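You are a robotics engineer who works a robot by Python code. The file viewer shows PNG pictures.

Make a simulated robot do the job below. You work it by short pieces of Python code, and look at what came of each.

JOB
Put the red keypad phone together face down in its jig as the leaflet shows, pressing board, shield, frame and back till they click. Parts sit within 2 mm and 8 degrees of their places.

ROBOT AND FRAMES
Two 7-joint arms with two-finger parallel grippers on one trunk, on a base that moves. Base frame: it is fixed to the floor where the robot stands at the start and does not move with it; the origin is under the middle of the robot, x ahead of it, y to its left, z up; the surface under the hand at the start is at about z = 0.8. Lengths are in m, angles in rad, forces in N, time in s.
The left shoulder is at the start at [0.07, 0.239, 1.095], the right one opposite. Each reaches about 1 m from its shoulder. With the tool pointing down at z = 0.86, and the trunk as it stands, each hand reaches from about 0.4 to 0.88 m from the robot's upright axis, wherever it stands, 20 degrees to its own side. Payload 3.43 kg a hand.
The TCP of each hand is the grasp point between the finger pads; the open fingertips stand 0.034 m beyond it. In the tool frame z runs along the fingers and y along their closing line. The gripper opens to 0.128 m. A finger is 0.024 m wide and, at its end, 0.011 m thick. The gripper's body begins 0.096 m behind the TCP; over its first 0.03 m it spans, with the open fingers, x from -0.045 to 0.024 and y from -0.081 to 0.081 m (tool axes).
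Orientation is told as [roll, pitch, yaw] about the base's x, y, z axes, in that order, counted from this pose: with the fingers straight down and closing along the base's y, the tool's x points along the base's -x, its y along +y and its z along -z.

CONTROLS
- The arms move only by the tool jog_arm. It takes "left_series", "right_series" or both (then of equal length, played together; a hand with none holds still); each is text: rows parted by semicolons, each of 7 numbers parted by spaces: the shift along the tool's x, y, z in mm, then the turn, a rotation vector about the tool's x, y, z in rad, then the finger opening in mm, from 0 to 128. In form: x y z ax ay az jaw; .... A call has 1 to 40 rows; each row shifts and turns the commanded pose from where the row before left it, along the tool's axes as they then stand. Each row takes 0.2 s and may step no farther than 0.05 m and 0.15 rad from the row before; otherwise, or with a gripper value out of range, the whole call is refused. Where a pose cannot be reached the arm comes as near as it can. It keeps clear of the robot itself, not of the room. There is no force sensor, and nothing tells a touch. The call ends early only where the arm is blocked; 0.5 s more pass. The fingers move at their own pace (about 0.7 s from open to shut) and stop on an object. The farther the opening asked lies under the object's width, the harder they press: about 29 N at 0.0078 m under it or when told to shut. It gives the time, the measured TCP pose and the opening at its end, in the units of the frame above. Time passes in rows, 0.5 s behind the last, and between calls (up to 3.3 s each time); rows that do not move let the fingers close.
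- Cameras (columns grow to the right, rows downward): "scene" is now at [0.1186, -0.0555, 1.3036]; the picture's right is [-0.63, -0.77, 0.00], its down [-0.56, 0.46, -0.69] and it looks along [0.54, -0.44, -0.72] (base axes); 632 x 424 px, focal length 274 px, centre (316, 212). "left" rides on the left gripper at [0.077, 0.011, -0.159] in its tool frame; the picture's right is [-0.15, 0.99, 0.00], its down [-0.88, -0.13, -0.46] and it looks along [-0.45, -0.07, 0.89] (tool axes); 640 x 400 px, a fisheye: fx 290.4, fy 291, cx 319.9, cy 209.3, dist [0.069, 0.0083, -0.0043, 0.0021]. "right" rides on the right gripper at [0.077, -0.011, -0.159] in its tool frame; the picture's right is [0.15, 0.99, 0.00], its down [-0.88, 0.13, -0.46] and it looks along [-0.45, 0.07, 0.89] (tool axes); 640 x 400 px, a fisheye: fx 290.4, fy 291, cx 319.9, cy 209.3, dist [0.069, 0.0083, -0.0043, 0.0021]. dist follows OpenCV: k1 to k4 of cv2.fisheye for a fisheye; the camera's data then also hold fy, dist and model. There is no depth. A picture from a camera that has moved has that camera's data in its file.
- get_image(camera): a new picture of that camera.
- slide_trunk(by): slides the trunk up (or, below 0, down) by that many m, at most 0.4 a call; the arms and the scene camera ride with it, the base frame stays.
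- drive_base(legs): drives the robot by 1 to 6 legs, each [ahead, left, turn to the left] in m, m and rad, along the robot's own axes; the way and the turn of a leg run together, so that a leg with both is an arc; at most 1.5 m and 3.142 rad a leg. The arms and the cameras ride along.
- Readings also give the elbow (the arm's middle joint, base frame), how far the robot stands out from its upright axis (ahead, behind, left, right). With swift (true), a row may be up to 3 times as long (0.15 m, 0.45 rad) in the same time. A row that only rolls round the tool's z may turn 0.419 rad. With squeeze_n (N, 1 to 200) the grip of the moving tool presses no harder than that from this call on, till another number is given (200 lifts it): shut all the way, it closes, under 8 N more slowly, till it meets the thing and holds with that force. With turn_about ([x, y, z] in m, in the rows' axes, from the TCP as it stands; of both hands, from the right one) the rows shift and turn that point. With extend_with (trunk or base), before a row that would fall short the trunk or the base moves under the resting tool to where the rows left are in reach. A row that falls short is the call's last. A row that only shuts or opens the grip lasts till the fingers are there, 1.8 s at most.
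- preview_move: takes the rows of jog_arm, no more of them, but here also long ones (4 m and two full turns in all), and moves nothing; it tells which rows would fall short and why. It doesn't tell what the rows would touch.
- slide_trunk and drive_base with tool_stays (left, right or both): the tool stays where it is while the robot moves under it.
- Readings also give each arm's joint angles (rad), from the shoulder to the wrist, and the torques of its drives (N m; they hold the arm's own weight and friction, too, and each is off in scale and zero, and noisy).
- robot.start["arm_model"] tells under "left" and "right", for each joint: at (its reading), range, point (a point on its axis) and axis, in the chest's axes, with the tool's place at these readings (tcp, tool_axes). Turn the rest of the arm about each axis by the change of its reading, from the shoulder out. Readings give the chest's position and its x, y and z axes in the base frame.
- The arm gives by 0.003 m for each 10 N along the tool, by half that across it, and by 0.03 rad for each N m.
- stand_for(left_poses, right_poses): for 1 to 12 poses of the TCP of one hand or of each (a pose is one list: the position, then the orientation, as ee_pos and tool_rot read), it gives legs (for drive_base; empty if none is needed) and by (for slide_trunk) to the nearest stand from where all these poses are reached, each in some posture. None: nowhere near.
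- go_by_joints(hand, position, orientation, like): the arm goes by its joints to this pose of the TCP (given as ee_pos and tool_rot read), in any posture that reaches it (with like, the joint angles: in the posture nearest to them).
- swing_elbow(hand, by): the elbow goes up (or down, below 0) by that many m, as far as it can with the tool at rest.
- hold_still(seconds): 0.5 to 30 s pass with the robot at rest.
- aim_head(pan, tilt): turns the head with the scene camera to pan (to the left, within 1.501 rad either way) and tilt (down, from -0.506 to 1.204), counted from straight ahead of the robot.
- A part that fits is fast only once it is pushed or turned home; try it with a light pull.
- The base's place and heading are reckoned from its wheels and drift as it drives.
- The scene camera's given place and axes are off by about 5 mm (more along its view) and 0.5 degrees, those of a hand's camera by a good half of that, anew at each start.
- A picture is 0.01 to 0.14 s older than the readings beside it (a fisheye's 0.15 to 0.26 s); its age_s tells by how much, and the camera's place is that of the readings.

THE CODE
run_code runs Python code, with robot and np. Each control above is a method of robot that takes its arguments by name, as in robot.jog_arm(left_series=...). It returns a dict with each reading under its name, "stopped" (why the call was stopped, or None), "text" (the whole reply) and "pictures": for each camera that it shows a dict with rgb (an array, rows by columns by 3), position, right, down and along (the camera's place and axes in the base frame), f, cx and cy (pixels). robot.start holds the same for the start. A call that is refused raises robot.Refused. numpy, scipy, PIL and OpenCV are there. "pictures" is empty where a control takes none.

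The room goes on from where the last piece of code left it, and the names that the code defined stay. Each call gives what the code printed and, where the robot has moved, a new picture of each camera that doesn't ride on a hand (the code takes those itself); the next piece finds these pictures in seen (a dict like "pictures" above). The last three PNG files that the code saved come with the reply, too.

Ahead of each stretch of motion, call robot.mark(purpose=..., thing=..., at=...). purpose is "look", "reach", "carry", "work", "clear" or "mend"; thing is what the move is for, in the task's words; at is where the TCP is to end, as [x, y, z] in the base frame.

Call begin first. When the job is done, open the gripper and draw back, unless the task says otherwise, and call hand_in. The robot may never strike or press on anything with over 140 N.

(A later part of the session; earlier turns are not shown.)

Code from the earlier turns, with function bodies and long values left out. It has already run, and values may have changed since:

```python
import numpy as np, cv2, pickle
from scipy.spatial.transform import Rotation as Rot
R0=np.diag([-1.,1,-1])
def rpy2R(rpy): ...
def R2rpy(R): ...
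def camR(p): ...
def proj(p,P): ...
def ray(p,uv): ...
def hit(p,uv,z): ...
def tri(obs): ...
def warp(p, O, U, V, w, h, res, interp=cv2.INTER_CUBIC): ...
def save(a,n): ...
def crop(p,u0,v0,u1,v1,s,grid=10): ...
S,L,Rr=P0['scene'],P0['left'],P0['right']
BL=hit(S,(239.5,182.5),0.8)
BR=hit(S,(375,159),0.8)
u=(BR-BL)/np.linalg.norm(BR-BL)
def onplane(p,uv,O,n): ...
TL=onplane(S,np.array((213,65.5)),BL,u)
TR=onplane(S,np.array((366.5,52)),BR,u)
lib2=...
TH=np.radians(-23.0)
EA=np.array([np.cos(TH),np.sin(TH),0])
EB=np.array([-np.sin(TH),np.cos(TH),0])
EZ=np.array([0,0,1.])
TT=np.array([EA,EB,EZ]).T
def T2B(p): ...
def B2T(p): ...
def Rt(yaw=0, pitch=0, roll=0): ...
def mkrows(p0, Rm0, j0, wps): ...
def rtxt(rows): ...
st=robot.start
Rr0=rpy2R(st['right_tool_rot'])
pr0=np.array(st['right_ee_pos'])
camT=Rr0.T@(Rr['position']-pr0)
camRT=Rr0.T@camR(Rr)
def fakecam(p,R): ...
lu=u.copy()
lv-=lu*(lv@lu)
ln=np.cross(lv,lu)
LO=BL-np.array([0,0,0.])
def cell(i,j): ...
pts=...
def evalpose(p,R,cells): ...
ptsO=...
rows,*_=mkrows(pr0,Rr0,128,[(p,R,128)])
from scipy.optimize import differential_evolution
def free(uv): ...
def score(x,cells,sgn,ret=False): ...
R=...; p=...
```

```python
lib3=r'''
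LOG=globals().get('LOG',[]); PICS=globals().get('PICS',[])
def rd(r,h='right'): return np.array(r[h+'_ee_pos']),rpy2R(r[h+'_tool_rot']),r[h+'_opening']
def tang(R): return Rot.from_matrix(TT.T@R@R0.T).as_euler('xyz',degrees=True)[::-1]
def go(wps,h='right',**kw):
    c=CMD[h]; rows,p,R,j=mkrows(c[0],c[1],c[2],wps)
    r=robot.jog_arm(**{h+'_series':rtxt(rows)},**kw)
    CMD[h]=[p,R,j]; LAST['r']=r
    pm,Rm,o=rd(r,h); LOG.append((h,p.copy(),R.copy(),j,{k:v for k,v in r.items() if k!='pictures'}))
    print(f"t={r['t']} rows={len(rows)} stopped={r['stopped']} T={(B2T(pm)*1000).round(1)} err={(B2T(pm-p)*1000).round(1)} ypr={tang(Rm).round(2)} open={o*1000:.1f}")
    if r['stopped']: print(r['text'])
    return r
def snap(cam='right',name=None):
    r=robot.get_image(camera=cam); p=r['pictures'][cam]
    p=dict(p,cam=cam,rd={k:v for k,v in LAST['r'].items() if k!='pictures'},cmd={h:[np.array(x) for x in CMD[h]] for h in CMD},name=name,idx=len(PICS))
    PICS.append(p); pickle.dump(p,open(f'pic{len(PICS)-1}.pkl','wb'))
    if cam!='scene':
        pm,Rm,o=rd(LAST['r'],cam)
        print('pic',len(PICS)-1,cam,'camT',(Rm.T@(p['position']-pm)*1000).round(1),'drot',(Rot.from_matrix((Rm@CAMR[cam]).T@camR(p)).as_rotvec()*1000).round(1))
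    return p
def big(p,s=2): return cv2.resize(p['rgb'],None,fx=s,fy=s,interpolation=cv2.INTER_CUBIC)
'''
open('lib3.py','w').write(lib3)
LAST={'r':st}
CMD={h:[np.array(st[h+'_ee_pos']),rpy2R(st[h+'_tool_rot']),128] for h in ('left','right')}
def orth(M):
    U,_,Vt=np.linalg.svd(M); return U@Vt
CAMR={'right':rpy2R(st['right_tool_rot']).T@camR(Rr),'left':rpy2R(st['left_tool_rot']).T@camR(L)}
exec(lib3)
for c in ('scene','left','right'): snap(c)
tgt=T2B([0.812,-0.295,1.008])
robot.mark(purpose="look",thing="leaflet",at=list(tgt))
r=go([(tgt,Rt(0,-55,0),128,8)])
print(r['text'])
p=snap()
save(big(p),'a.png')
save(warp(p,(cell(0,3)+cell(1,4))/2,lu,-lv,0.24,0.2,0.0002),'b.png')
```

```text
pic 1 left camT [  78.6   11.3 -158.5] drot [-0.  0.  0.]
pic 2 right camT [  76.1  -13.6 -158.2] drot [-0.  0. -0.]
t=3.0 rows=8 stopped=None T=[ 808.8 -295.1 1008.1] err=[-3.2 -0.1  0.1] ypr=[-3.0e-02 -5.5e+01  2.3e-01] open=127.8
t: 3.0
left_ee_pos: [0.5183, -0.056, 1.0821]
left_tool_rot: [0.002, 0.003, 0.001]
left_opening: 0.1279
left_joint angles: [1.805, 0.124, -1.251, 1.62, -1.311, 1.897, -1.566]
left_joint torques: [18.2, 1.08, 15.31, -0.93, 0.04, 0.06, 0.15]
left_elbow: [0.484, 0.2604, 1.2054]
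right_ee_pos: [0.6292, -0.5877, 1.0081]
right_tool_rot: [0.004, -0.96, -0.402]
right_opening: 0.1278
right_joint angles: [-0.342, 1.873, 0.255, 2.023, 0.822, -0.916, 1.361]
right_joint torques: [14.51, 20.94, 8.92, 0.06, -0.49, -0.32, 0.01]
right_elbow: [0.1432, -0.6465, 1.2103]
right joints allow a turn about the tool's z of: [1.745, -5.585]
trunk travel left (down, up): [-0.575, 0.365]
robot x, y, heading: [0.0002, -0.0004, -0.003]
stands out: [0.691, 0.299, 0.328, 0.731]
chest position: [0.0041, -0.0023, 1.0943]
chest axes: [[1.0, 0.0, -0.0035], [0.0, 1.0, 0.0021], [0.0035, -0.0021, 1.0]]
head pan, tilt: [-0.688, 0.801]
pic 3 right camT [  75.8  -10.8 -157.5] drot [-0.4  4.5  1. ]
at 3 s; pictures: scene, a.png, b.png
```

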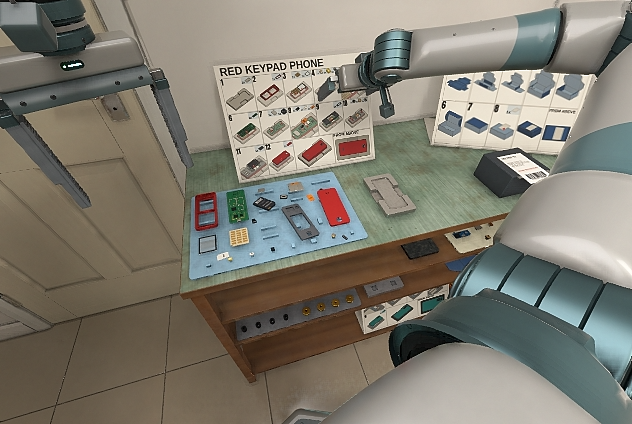

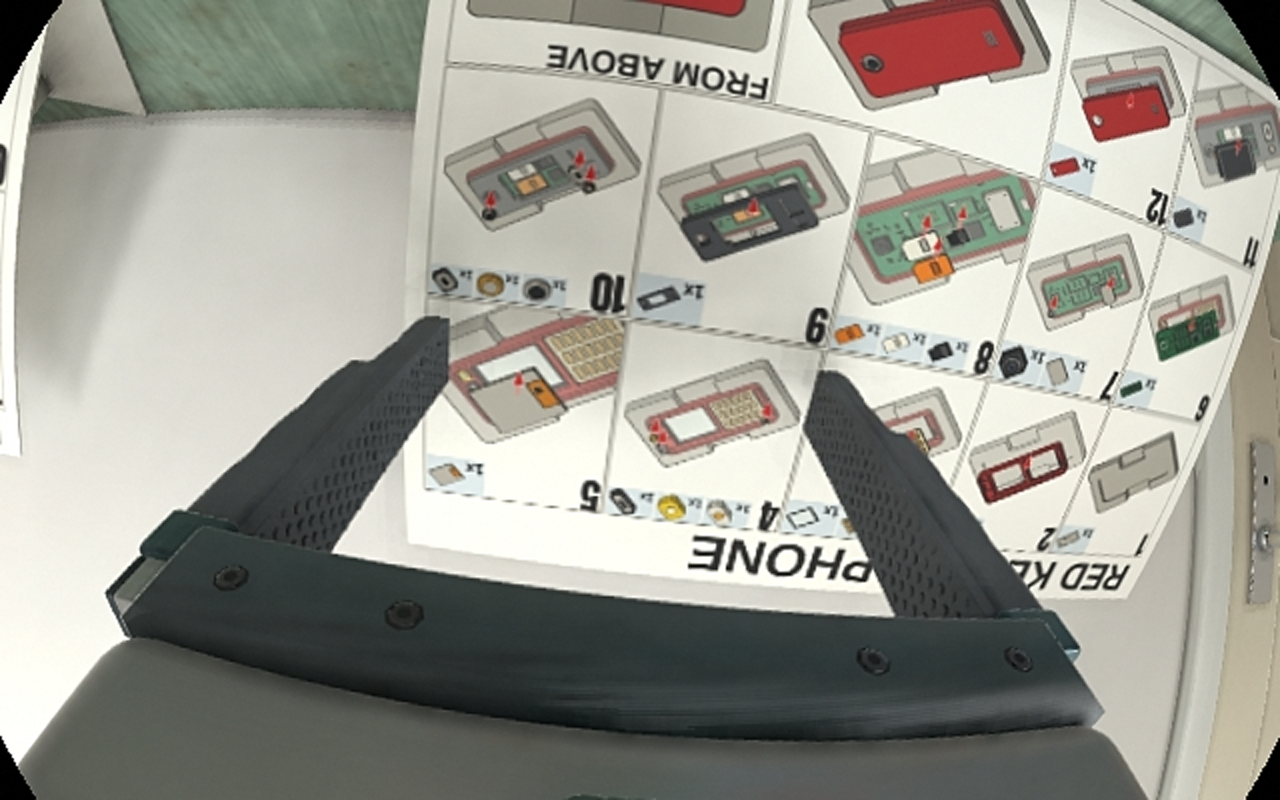

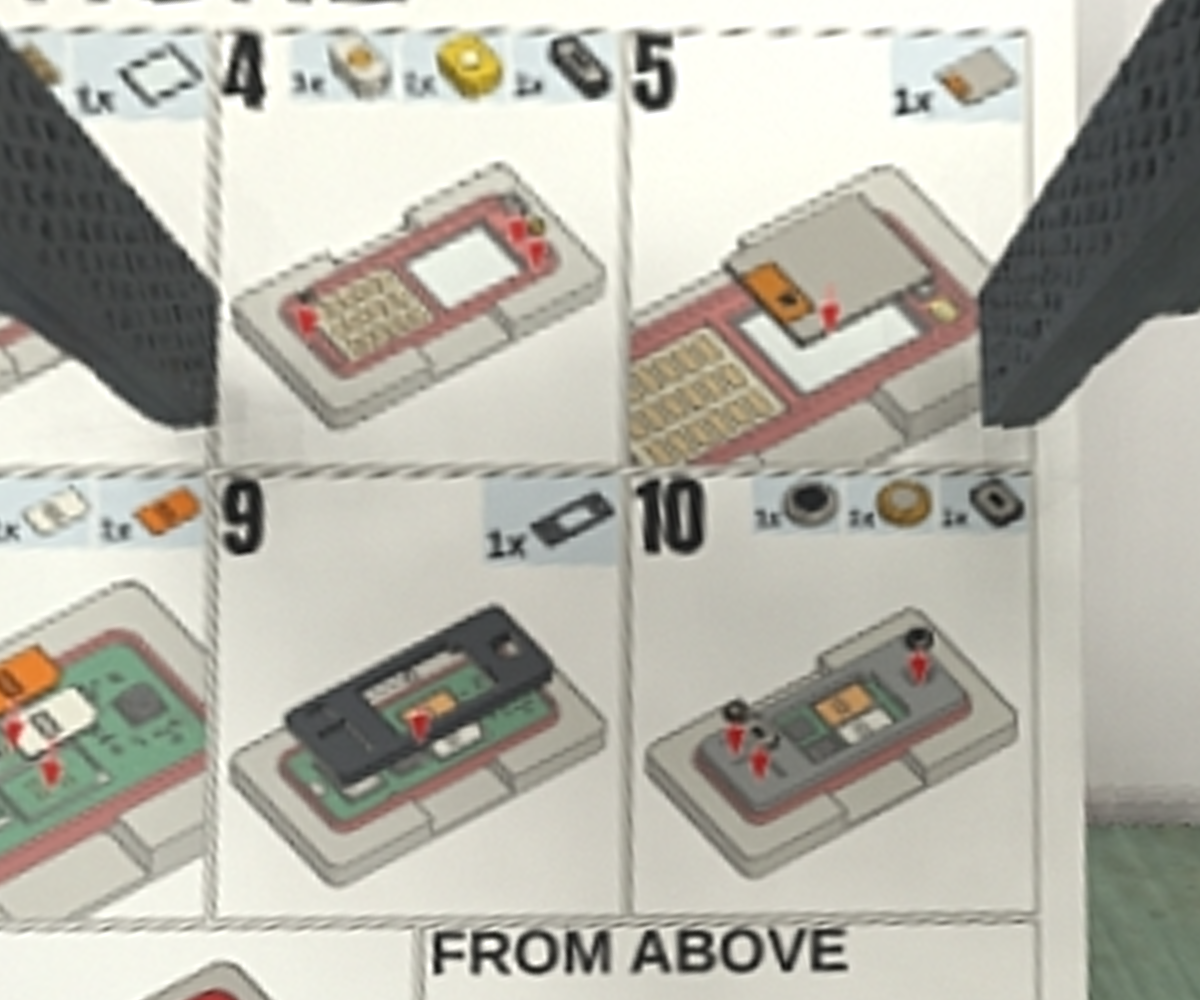

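```python
def snapavg(cam='right',n=4,name=None):
    ims=[robot.get_image(camera=cam)['pictures'][cam] for _ in range(n-1)]
    p=snap(cam,name)
    d=[np.abs(q['rgb'].astype(float)-p['rgb']).mean() for q in ims]
    print('diffs',np.round(d,2),[np.round((q['position']-p['position'])*1000,2) for q in ims][:1])
    p['rgb']=np.clip(np.mean([q['rgb'] for q in ims]+[p['rgb']],0)+.5,0,255).astype(np.uint8)
    pickle.dump(p,open(f"pic{p['idx']}.pkl",'wb'))
    return p
pA=snapavg(n=6)
tgt=T2B([0.812,-0.14,1.008])
robot.mark(purpose="look",thing="leaflet",at=list(tgt))
r=go([(tgt,Rt(0,-55,0),128,5)])
pB=snapavg(n=6)
save(warp(pB,(cell(0,1)+cell(1,2))/2,lu,-lv,0.26,0.2,0.0002,cv2.INTER_LANCZOS4),'b.png')
save(warp(pB,cell(1,2),lu,-lv,0.09,0.095,0.0001,cv2.INTER_LANCZOS4),'a.png')
save(warp(pA,cell(0,3),lu,-lv,0.09,0.095,0.0001,cv2.INTER_LANCZOS4),'c.png')
```

```text
pic 4 right camT [  75.8  -10.8 -157.5] drot [-0.4  4.5  1. ]
diffs [ 4.25 14.45  9.61  5.3  21.68] [array([0., 0., 0.])]
t=4.7 rows=5 stopped=None T=[ 809.6 -141.5 1009. ] err=[-2.4 -1.5  1. ] ypr=[ -0.32 -54.95   0.17] open=127.8
pic 5 right camT [  77.4  -11.9 -158.4] drot [-2.1  4.1  0.5]
diffs [19.82  5.6   7.63  6.91 25.46] [array([0., 0., 0.])]
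at 5 s; pictures: scene, b.png, a.png, c.png
```

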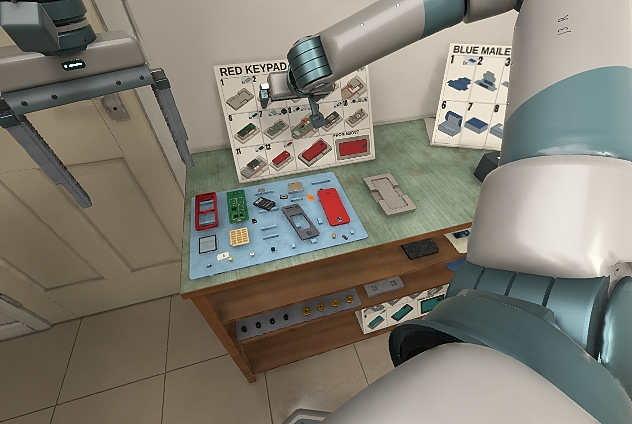

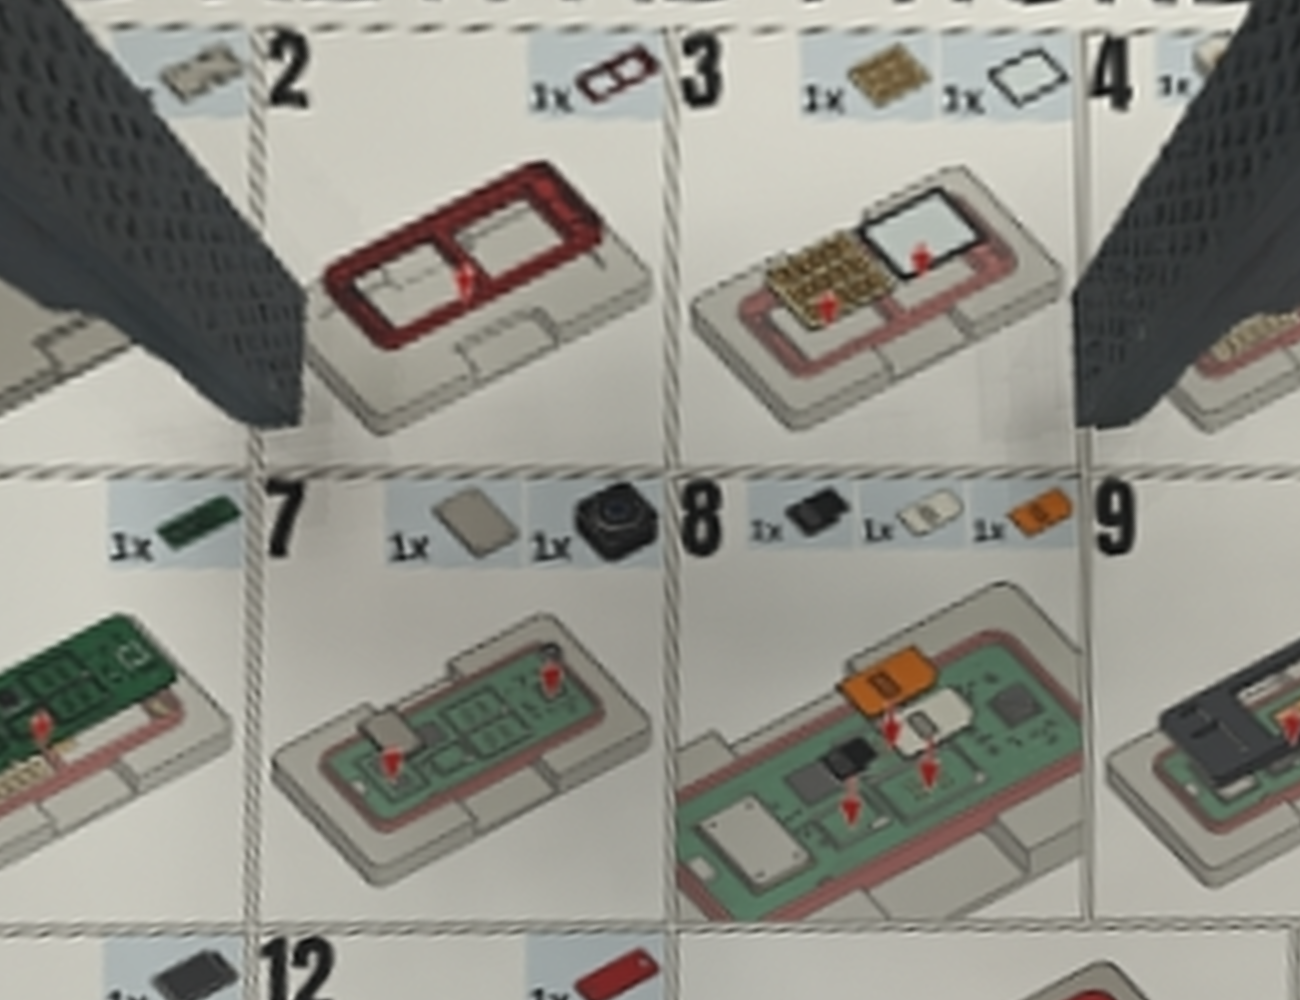

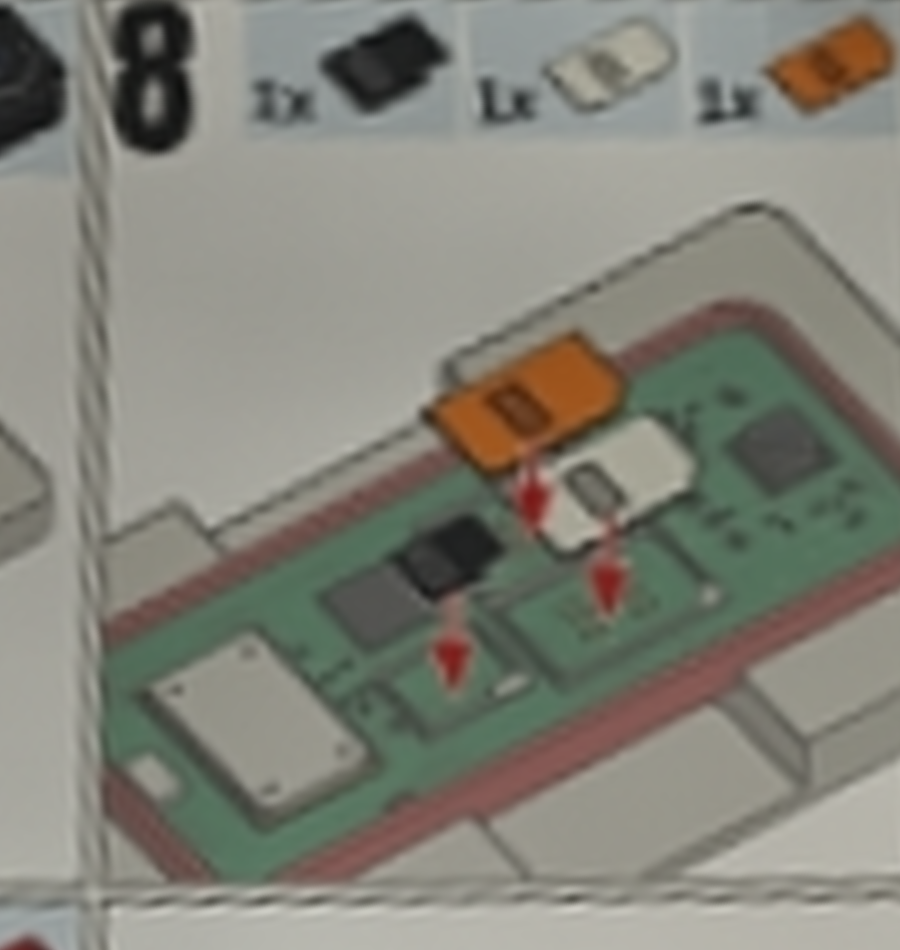

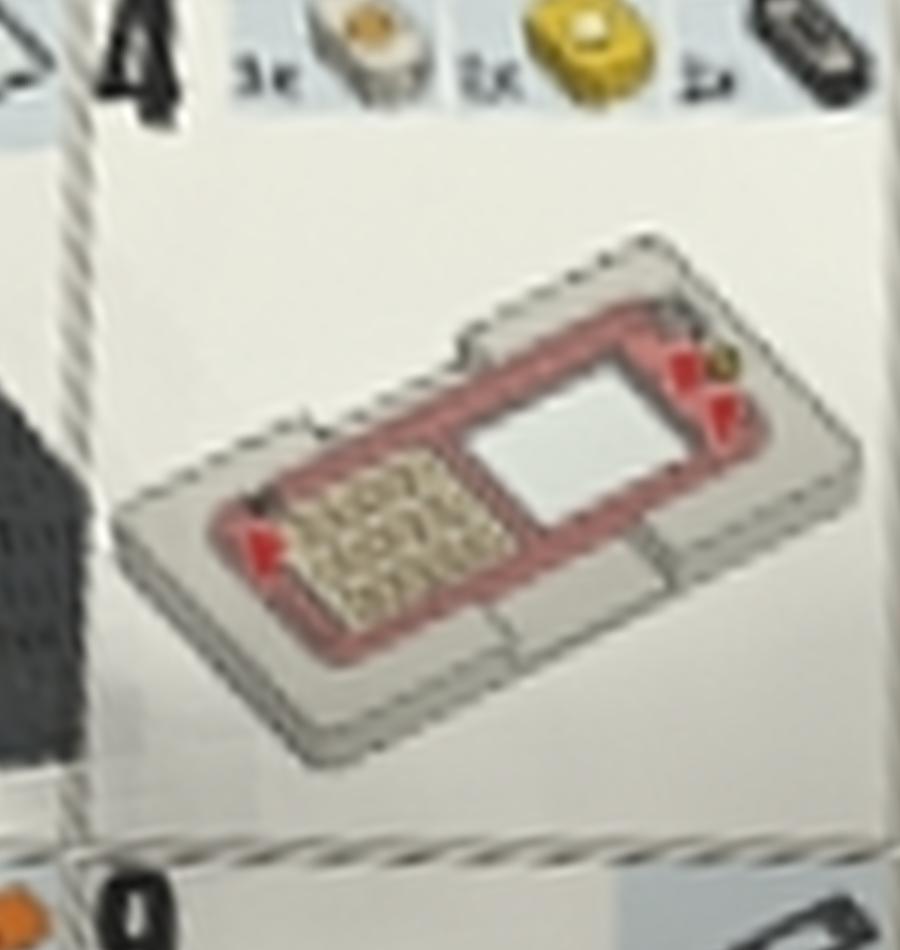

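```python
tgt=T2B([0.768,-0.05,0.925])
robot.mark(purpose="look",thing="leaflet",at=list(tgt))
r=go([(tgt,Rt(0,-55,0),128,5)])
pC=snapavg(n=6)
save(warp(pC,(cell(1,0)+cell(2,1))/2,lu,-lv,0.2,0.2,0.00017,cv2.INTER_LANCZOS4),'b.png')
save(warp(pA,(cell(0,4)+cell(1,4))/2,lu,-lv,0.09,0.18,0.00013,cv2.INTER_LANCZOS4),'a.png')
save(big(pC),'c.png')
CT=np.array([0.077,-0.011,-0.159])
a_=np.array([-0.45,0.07,0.89]);
for p in PICS:
    if p['cam']=='right':
        pc,Rc,_=p['cmd']['right']
        print(p['idx'],(Rc.T@(p['position']-pc)*1000).round(1),(B2T(p['position']-Rc@CT-pc)*1000).round(1),(Rot.from_matrix((Rc@CAMR['right']).T@camR(p)).as_rotvec()*1000).round(1))
```

```text
t=6.3 rows=5 stopped=None T=[769.3 -52.8 924.6] err=[ 1.3 -2.8 -0.4] ypr=[ -0.26 -54.95   0.17] open=127.8
pic 6 right camT [  76.1  -11.7 -159.2] drot [-1.4  5.9  0.4]
diffs [2.98 3.85 2.1  2.28 0.92] [array([0., 0., 0.])]
2 [  76.1  -13.6 -158.2] [ 1.9 -2.  -0.8] [-0.  0. -0.]
3 [  77.6  -11.4 -160.1] [-1.3 -0.4  0.2] [-1.   7.5  2.8]
4 [  77.6  -11.4 -160.1] [-1.3 -0.4  0.2] [-1.   7.5  2.8]
5 [  77.9  -12.9 -161.1] [-2.2 -1.9  0.5] [-1.   1.4  2.7]
6 [  75.6  -14.1 -158. ] [ 1.6 -3.1  0.6] [-0.3  4.2  2.5]
at 6 s; pictures: scene, b.png, a.png, c.png
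```

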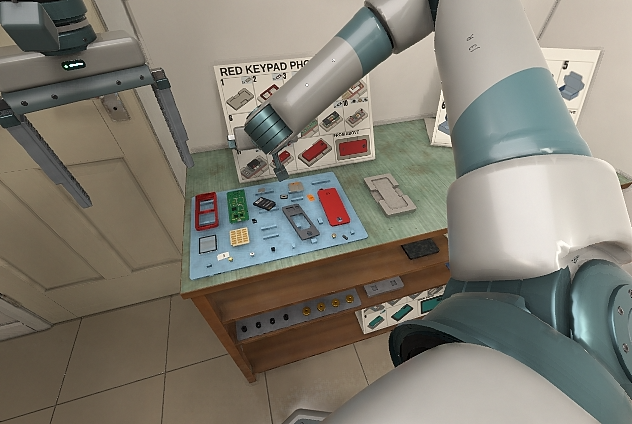

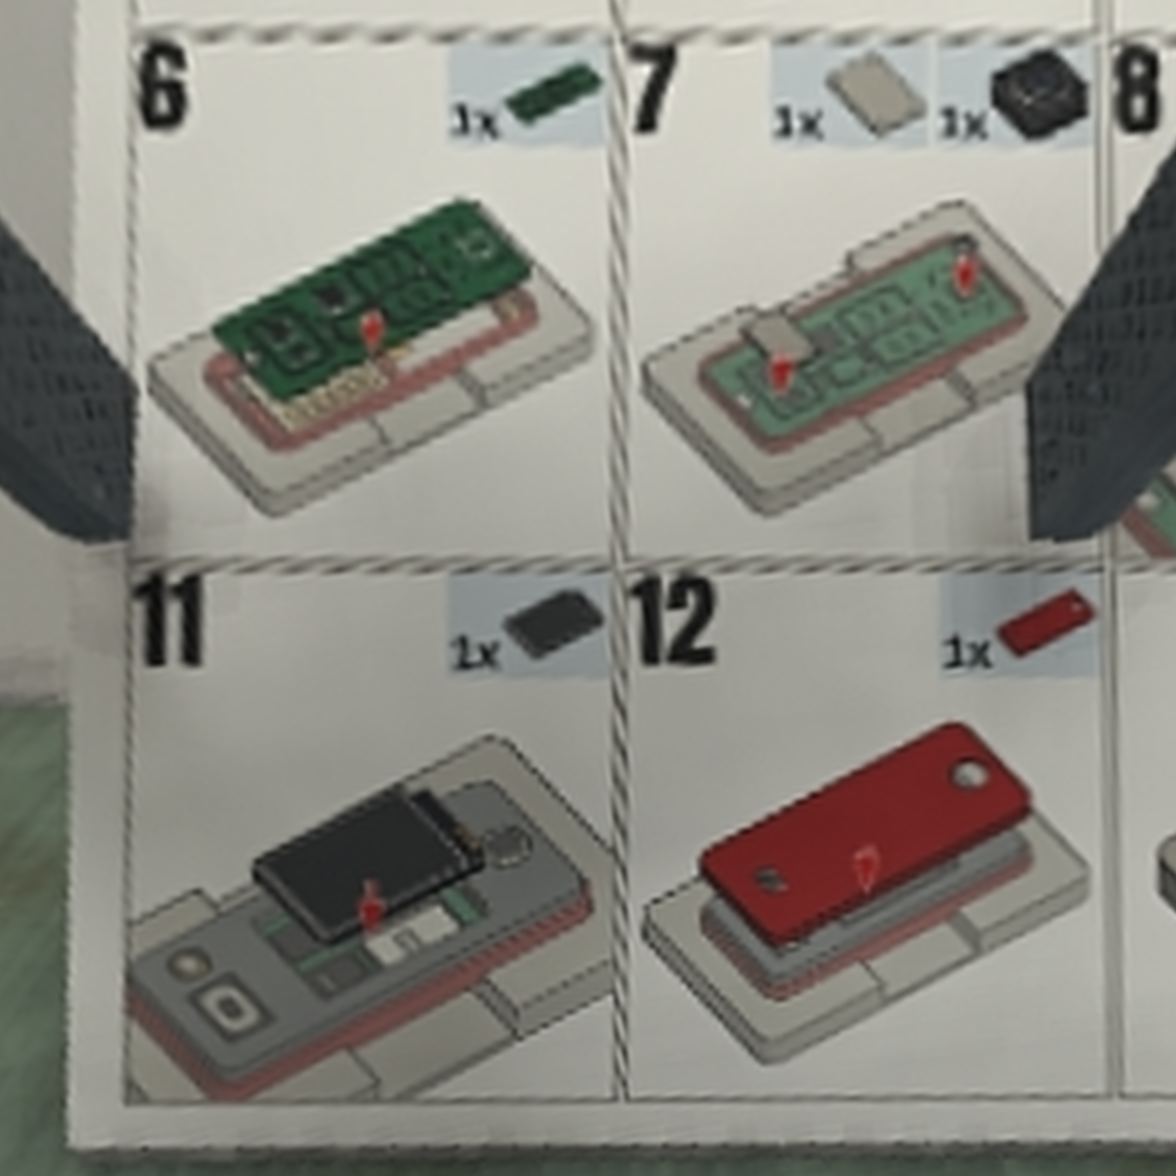

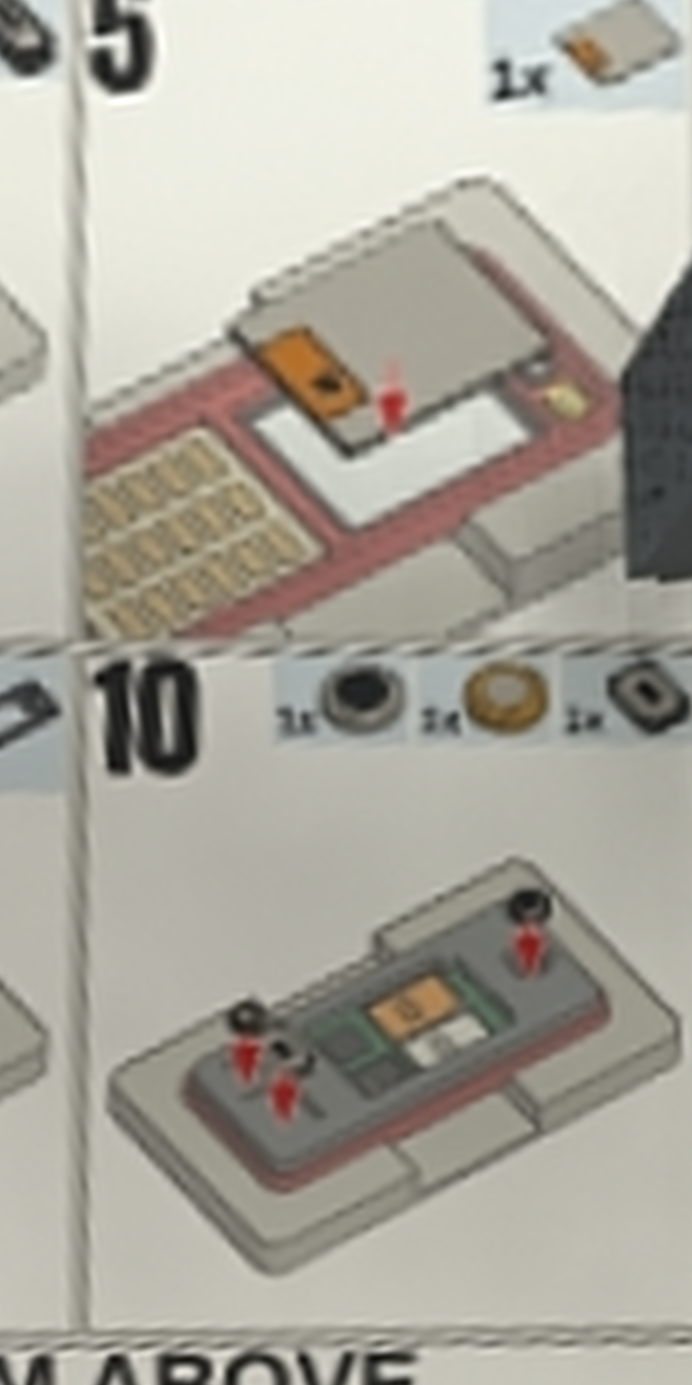

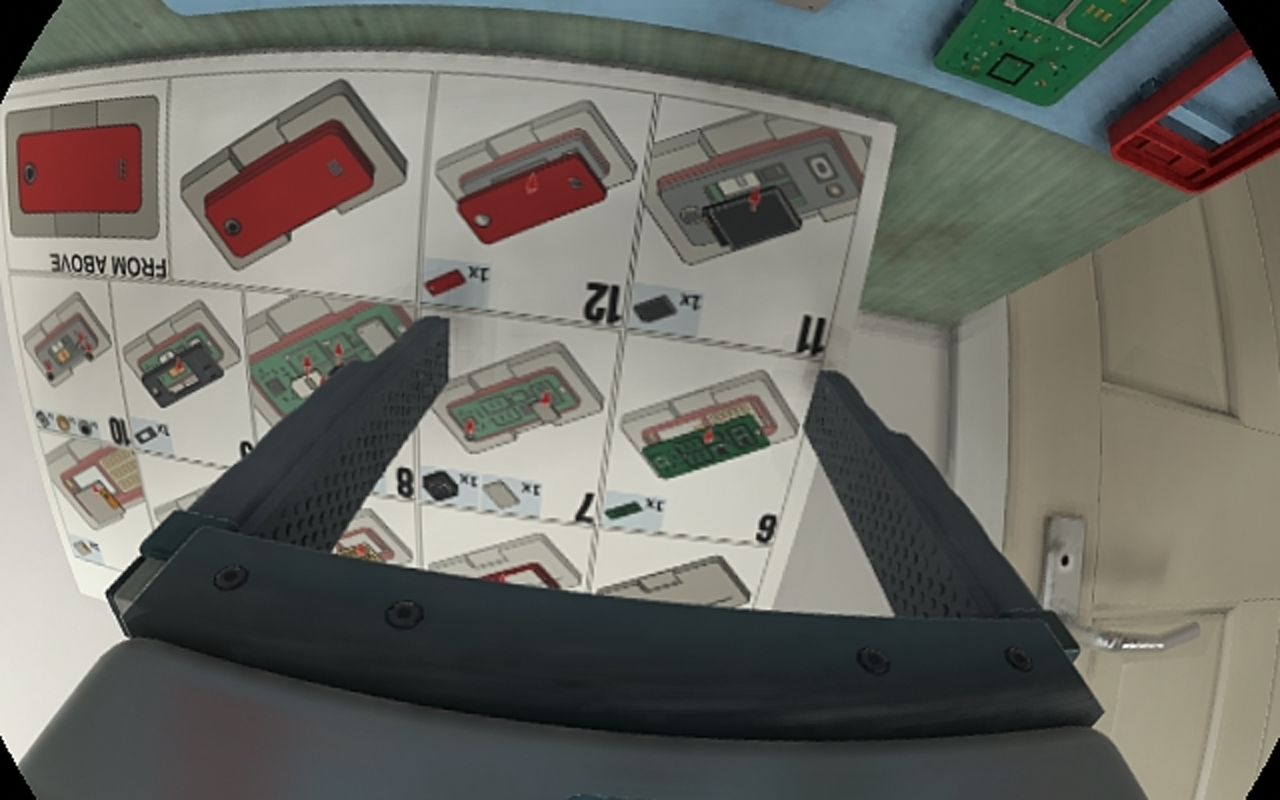

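```python
for l in LOG: print(l[4]['left_ee_pos'],l[4]['left_tool_rot'],l[4]['chest position'],l[4]['right_joint angles'])
print(st['left_ee_pos'])
q=snapavg('left',n=5); print(q['position'],L['position'],q['along'],L['along'])
print(robot.get_image(camera='right').keys())
save(warp(pC,cell(2,0),lu,-lv,0.09,0.095,0.0001,cv2.INTER_LANCZOS4),'a.png')
a=np.hstack([warp(pB,cell(0,1),lu,-lv,0.08,0.09,0.00012,cv2.INTER_LANCZOS4),warp(pB,cell(0,2),lu,-lv,0.08,0.09,0.00012,cv2.INTER_LANCZOS4)])
save(a,'b.png')
save(big(q),'c.png')
```

```text
[0.5183, -0.056, 1.0821] [0.002, 0.003, 0.001] [0.0041, -0.0023, 1.0943] [-0.342, 1.873, 0.255, 2.023, 0.822, -0.916, 1.361]
[0.5185, -0.0576, 1.0825] [0.003, 0.003, 0.001] [0.0045, -0.0021, 1.0943] [-0.702, 2.241, 0.52, 2.051, 0.794, -1.014, 1.792]
[0.5187, -0.0572, 1.0824] [0.002, 0.003, 0.001] [0.0048, -0.0012, 1.0953] [-0.969, 2.431, 0.63, 2.126, 0.653, -1.197, 2.122]
[0.5187, -0.0562, 1.082]
pic 7 left camT [  79.3   12.1 -159.6] drot [2.6 0.2 1.5]
diffs [7.93 3.05 4.93 0.89] [array([0., 0., 0.])]
[ 0.4399 -0.0455  1.2423] [ 0.4406 -0.0453  1.2408] [ 0.4473 -0.0656 -0.8919] [ 0.4496 -0.0661 -0.8907]
dict_keys(['stopped', 'text', 'taken', 'pictures'])
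at 6 s; pictures: a.png, b.png, c.png
```

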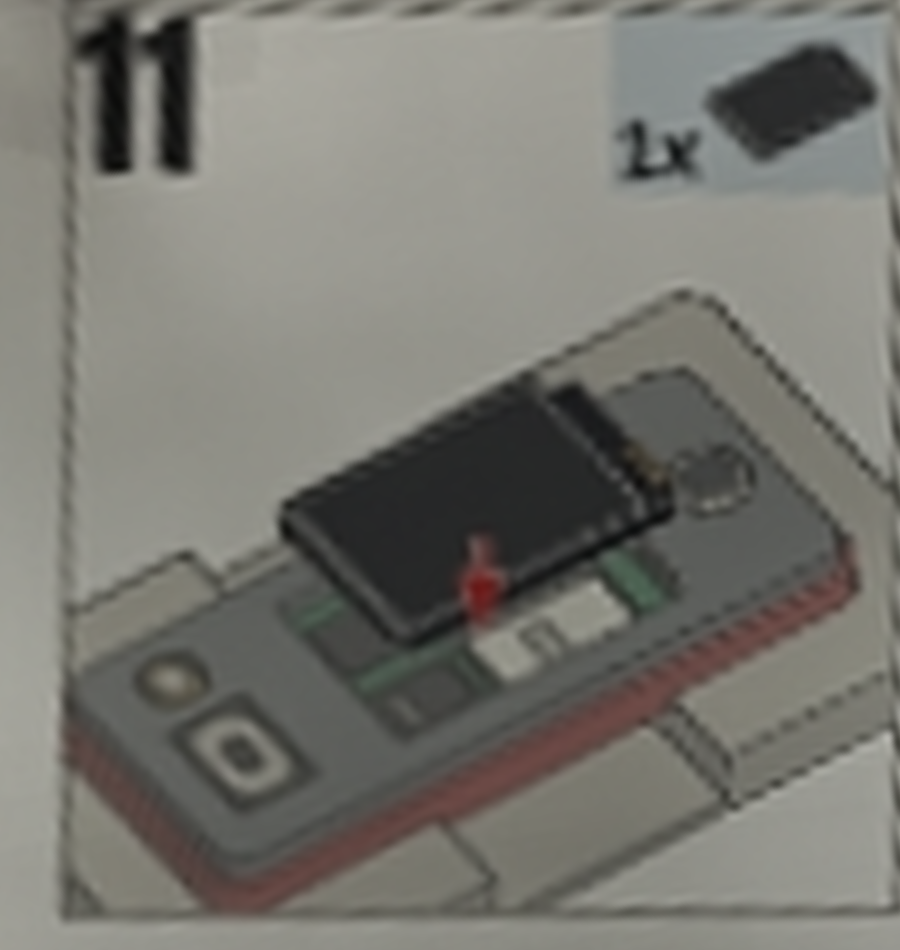

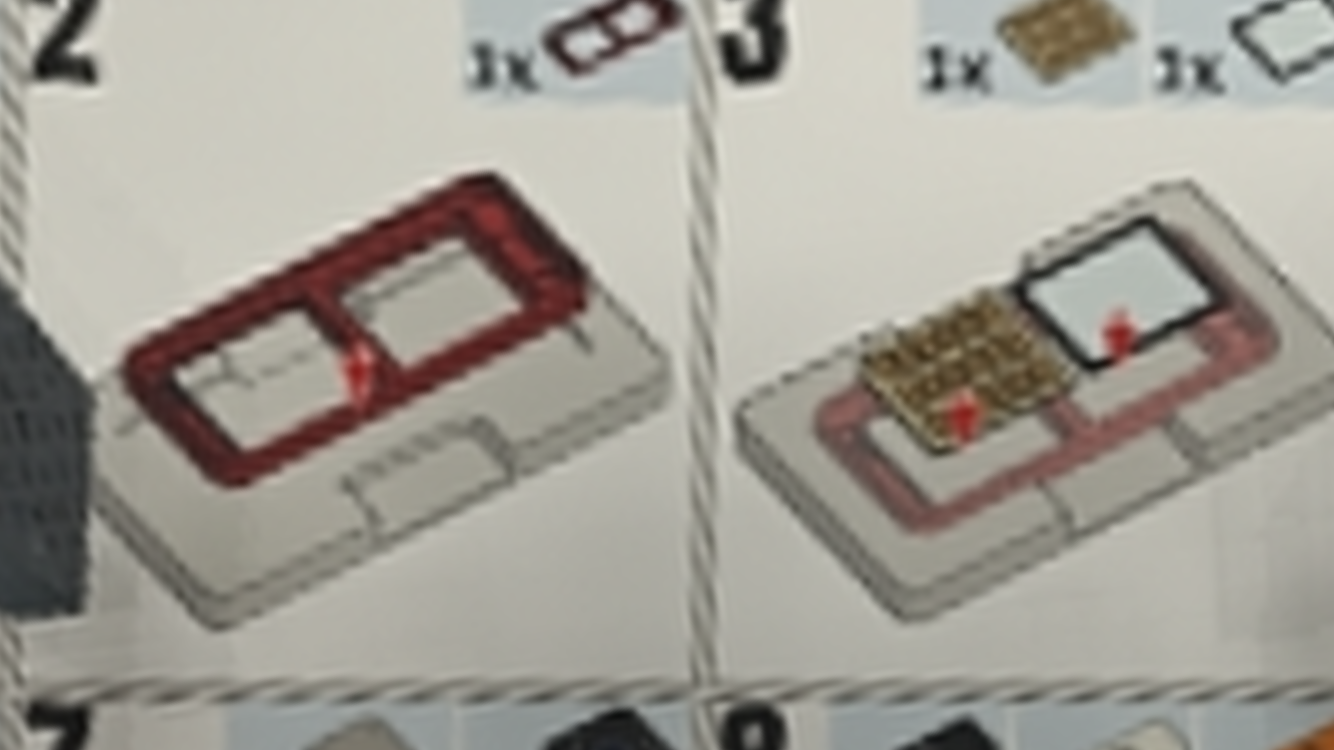

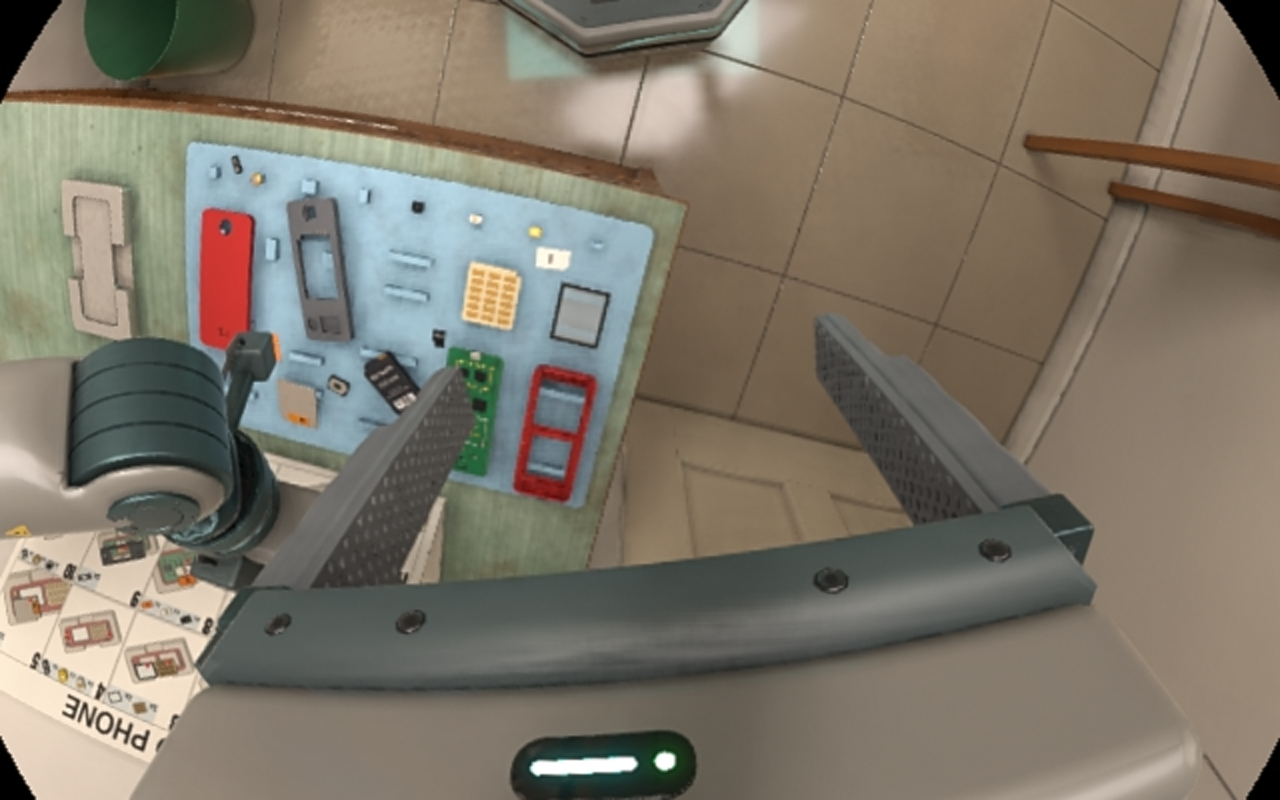

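```python
C_=LO+lu*0.35+lv*0.05
a=np.hstack([warp(pC,C_,lu,-lv,0.13,0.1,0.0002,cv2.INTER_LANCZOS4),warp(pC,LO+lu*0.23+lv*0.052,lu,-lv,0.13,0.1,0.0002,cv2.INTER_LANCZOS4)])
b=np.hstack([warp(pA,C_,lu,-lv,0.13,0.1,0.0002,cv2.INTER_LANCZOS4),warp(pB,cell(0,0),lu,-lv,0.13,0.1,0.0002,cv2.INTER_LANCZOS4)])
save(np.vstack([a,b]),'a.png')
save(np.hstack([warp(PICS[2],T2B([0.617,-0.352,0.812]),-EB,-EA,0.12,0.2,0.0002,cv2.INTER_LANCZOS4),warp(PICS[7],T2B([0.617,-0.352,0.812]),-EB,-EA,0.12,0.2,0.0002,cv2.INTER_LANCZOS4)]),'b.png')
save(crop(pC,450,0,640,110,7),'c.png')
```

```text
at 6 s; pictures: a.png, b.png, c.png
```

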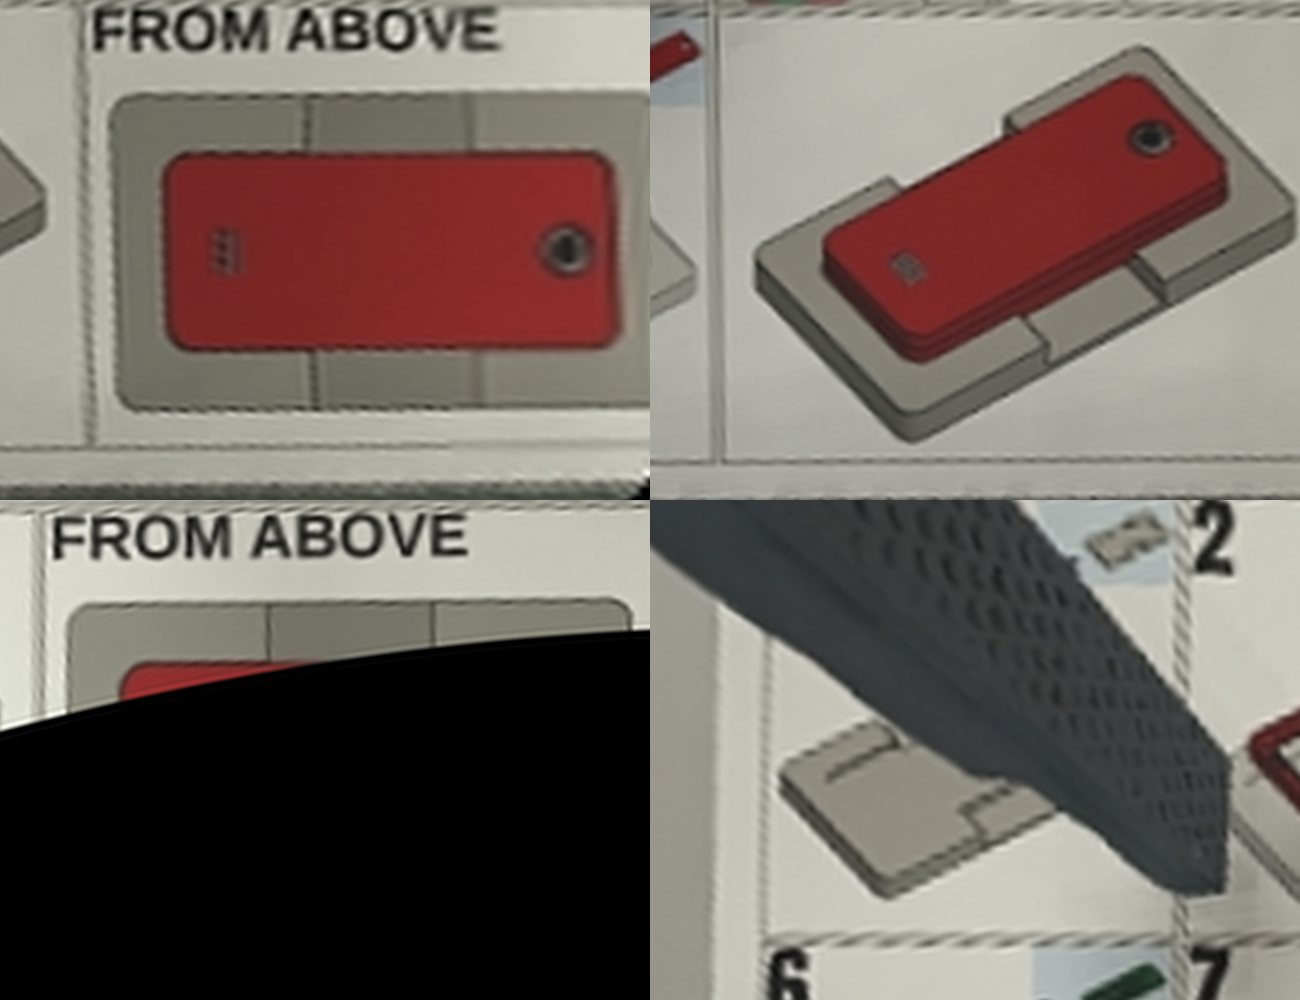

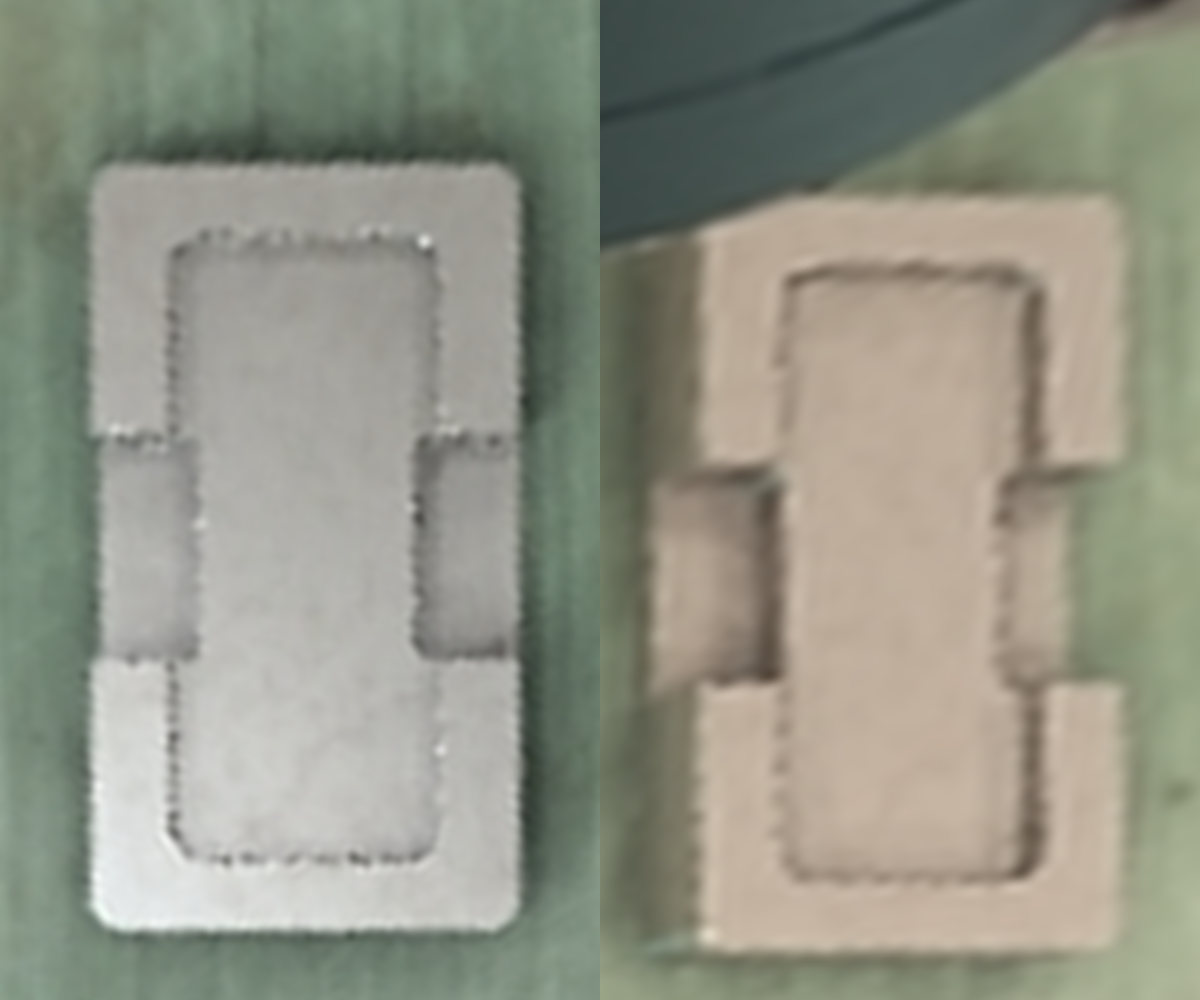

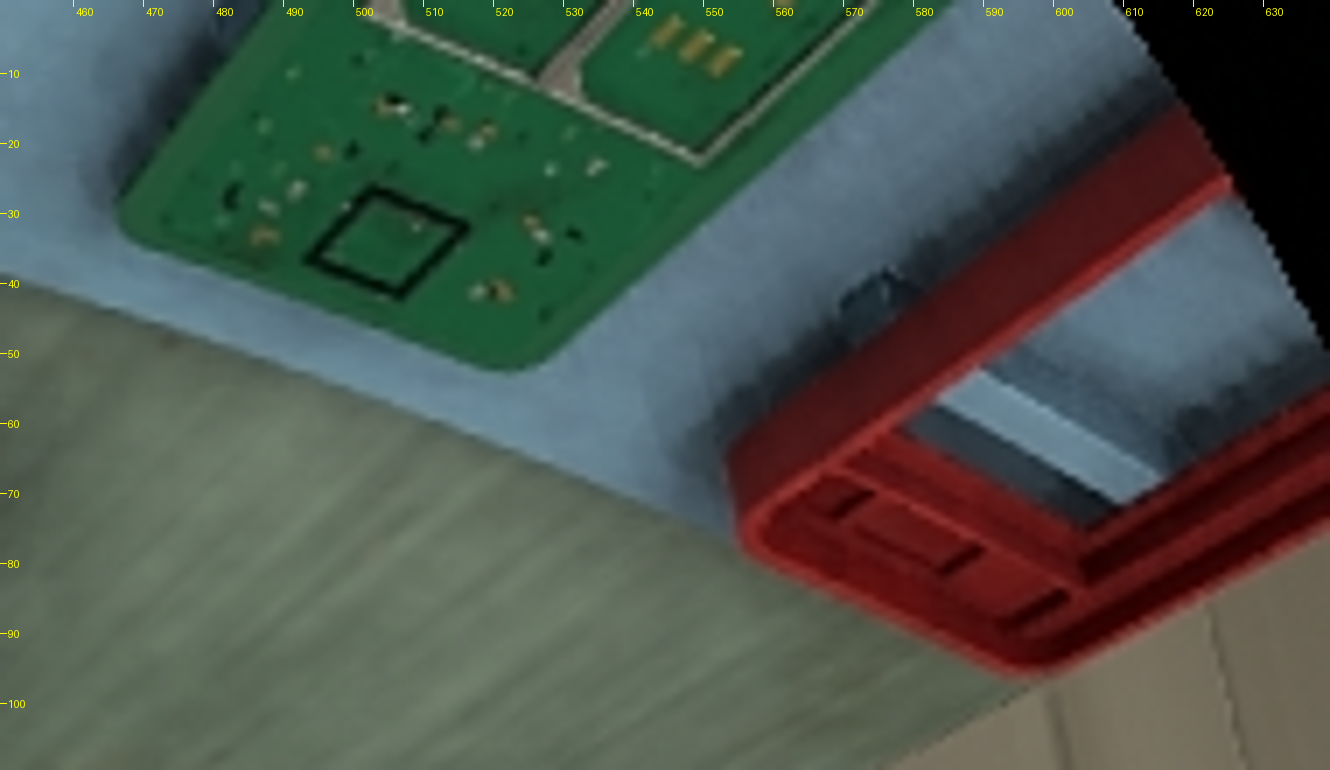

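```python
tgt=T2B([0.615,-0.02,0.905]); tl=T2B([0.42,0.42,1.082])
robot.mark(purpose="reach",thing="front shell",at=list(T2B([0.67,0.122,0.845])))
rr,p1,R1,j1=mkrows(*CMD['right'],[(tgt,Rt(0,0,0),128,8)])
rl,p2,R2,j2=mkrows(*CMD['left'],[(tl,CMD['left'][1],128,8)])
pv=robot.preview_move(left_series=rtxt(rl),right_series=rtxt(rr)); print(pv['text'])
if 'every row is in reach' in pv['text']:
    r=robot.jog_arm(left_series=rtxt(rl),right_series=rtxt(rr)); LAST['r']=r
    CMD['right']=[p1,R1,j1]; CMD['left']=[p2,R2,j2]; print(r['text'])
    pD=snapavg(n=6)
    save(big(pD),'a.png')
    save(warp(pD,T2B([0.615,-0.04,0.81]),-EB,-EA,0.42,0.29,0.0003,cv2.INTER_LANCZOS4),'b.png')
```

```text
every row is in reach
t: 9.4
left_ee_pos: [0.551, 0.221, 1.0803]
left_tool_rot: [0.002, 0.003, 0.001]
left_opening: 0.1279
left_joint angles: [2.0, 0.735, -1.553, 1.817, -1.183, 1.784, -2.016]
left_joint torques: [16.44, -2.39, 14.98, -1.98, 0.01, 0.09, 0.17]
left_elbow: [0.3768, 0.5019, 1.2353]
right_ee_pos: [0.558, -0.2595, 0.9071]
right_tool_rot: [-0.005, -0.003, -0.401]
right_opening: 0.1278
right_joint angles: [-0.909, 2.454, 0.768, 1.962, 1.939, -1.1, 1.382]
right_joint torques: [22.81, 6.23, 8.27, -1.83, 0.11, -0.47, -0.12]
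right_elbow: [0.3554, -0.4934, 1.2885]
left joints allow a turn about the tool's z of: [1.047, -5.411]
right joints allow a turn about the tool's z of: [1.571, -4.363]
trunk travel left (down, up): [-0.575, 0.365]
robot x, y, heading: [0.0002, -0.0004, -0.003]
stands out: [0.614, 0.299, 0.574, 0.58]
chest position: [0.0048, -0.0008, 1.0935]
chest axes: [[1.0, 0.0, -0.004], [0.0, 1.0, 0.0001], [0.004, -0.0001, 1.0]]
head pan, tilt: [-0.688, 0.801]
pic 8 right camT [  77.8  -11.2 -157.2] drot [ 0.5  3.3 -0.6]
diffs [ 9.57 12.45  8.42  1.36  1.96] [array([0., 0., 0.])]
at 9 s; pictures: scene, a.png, b.png
```

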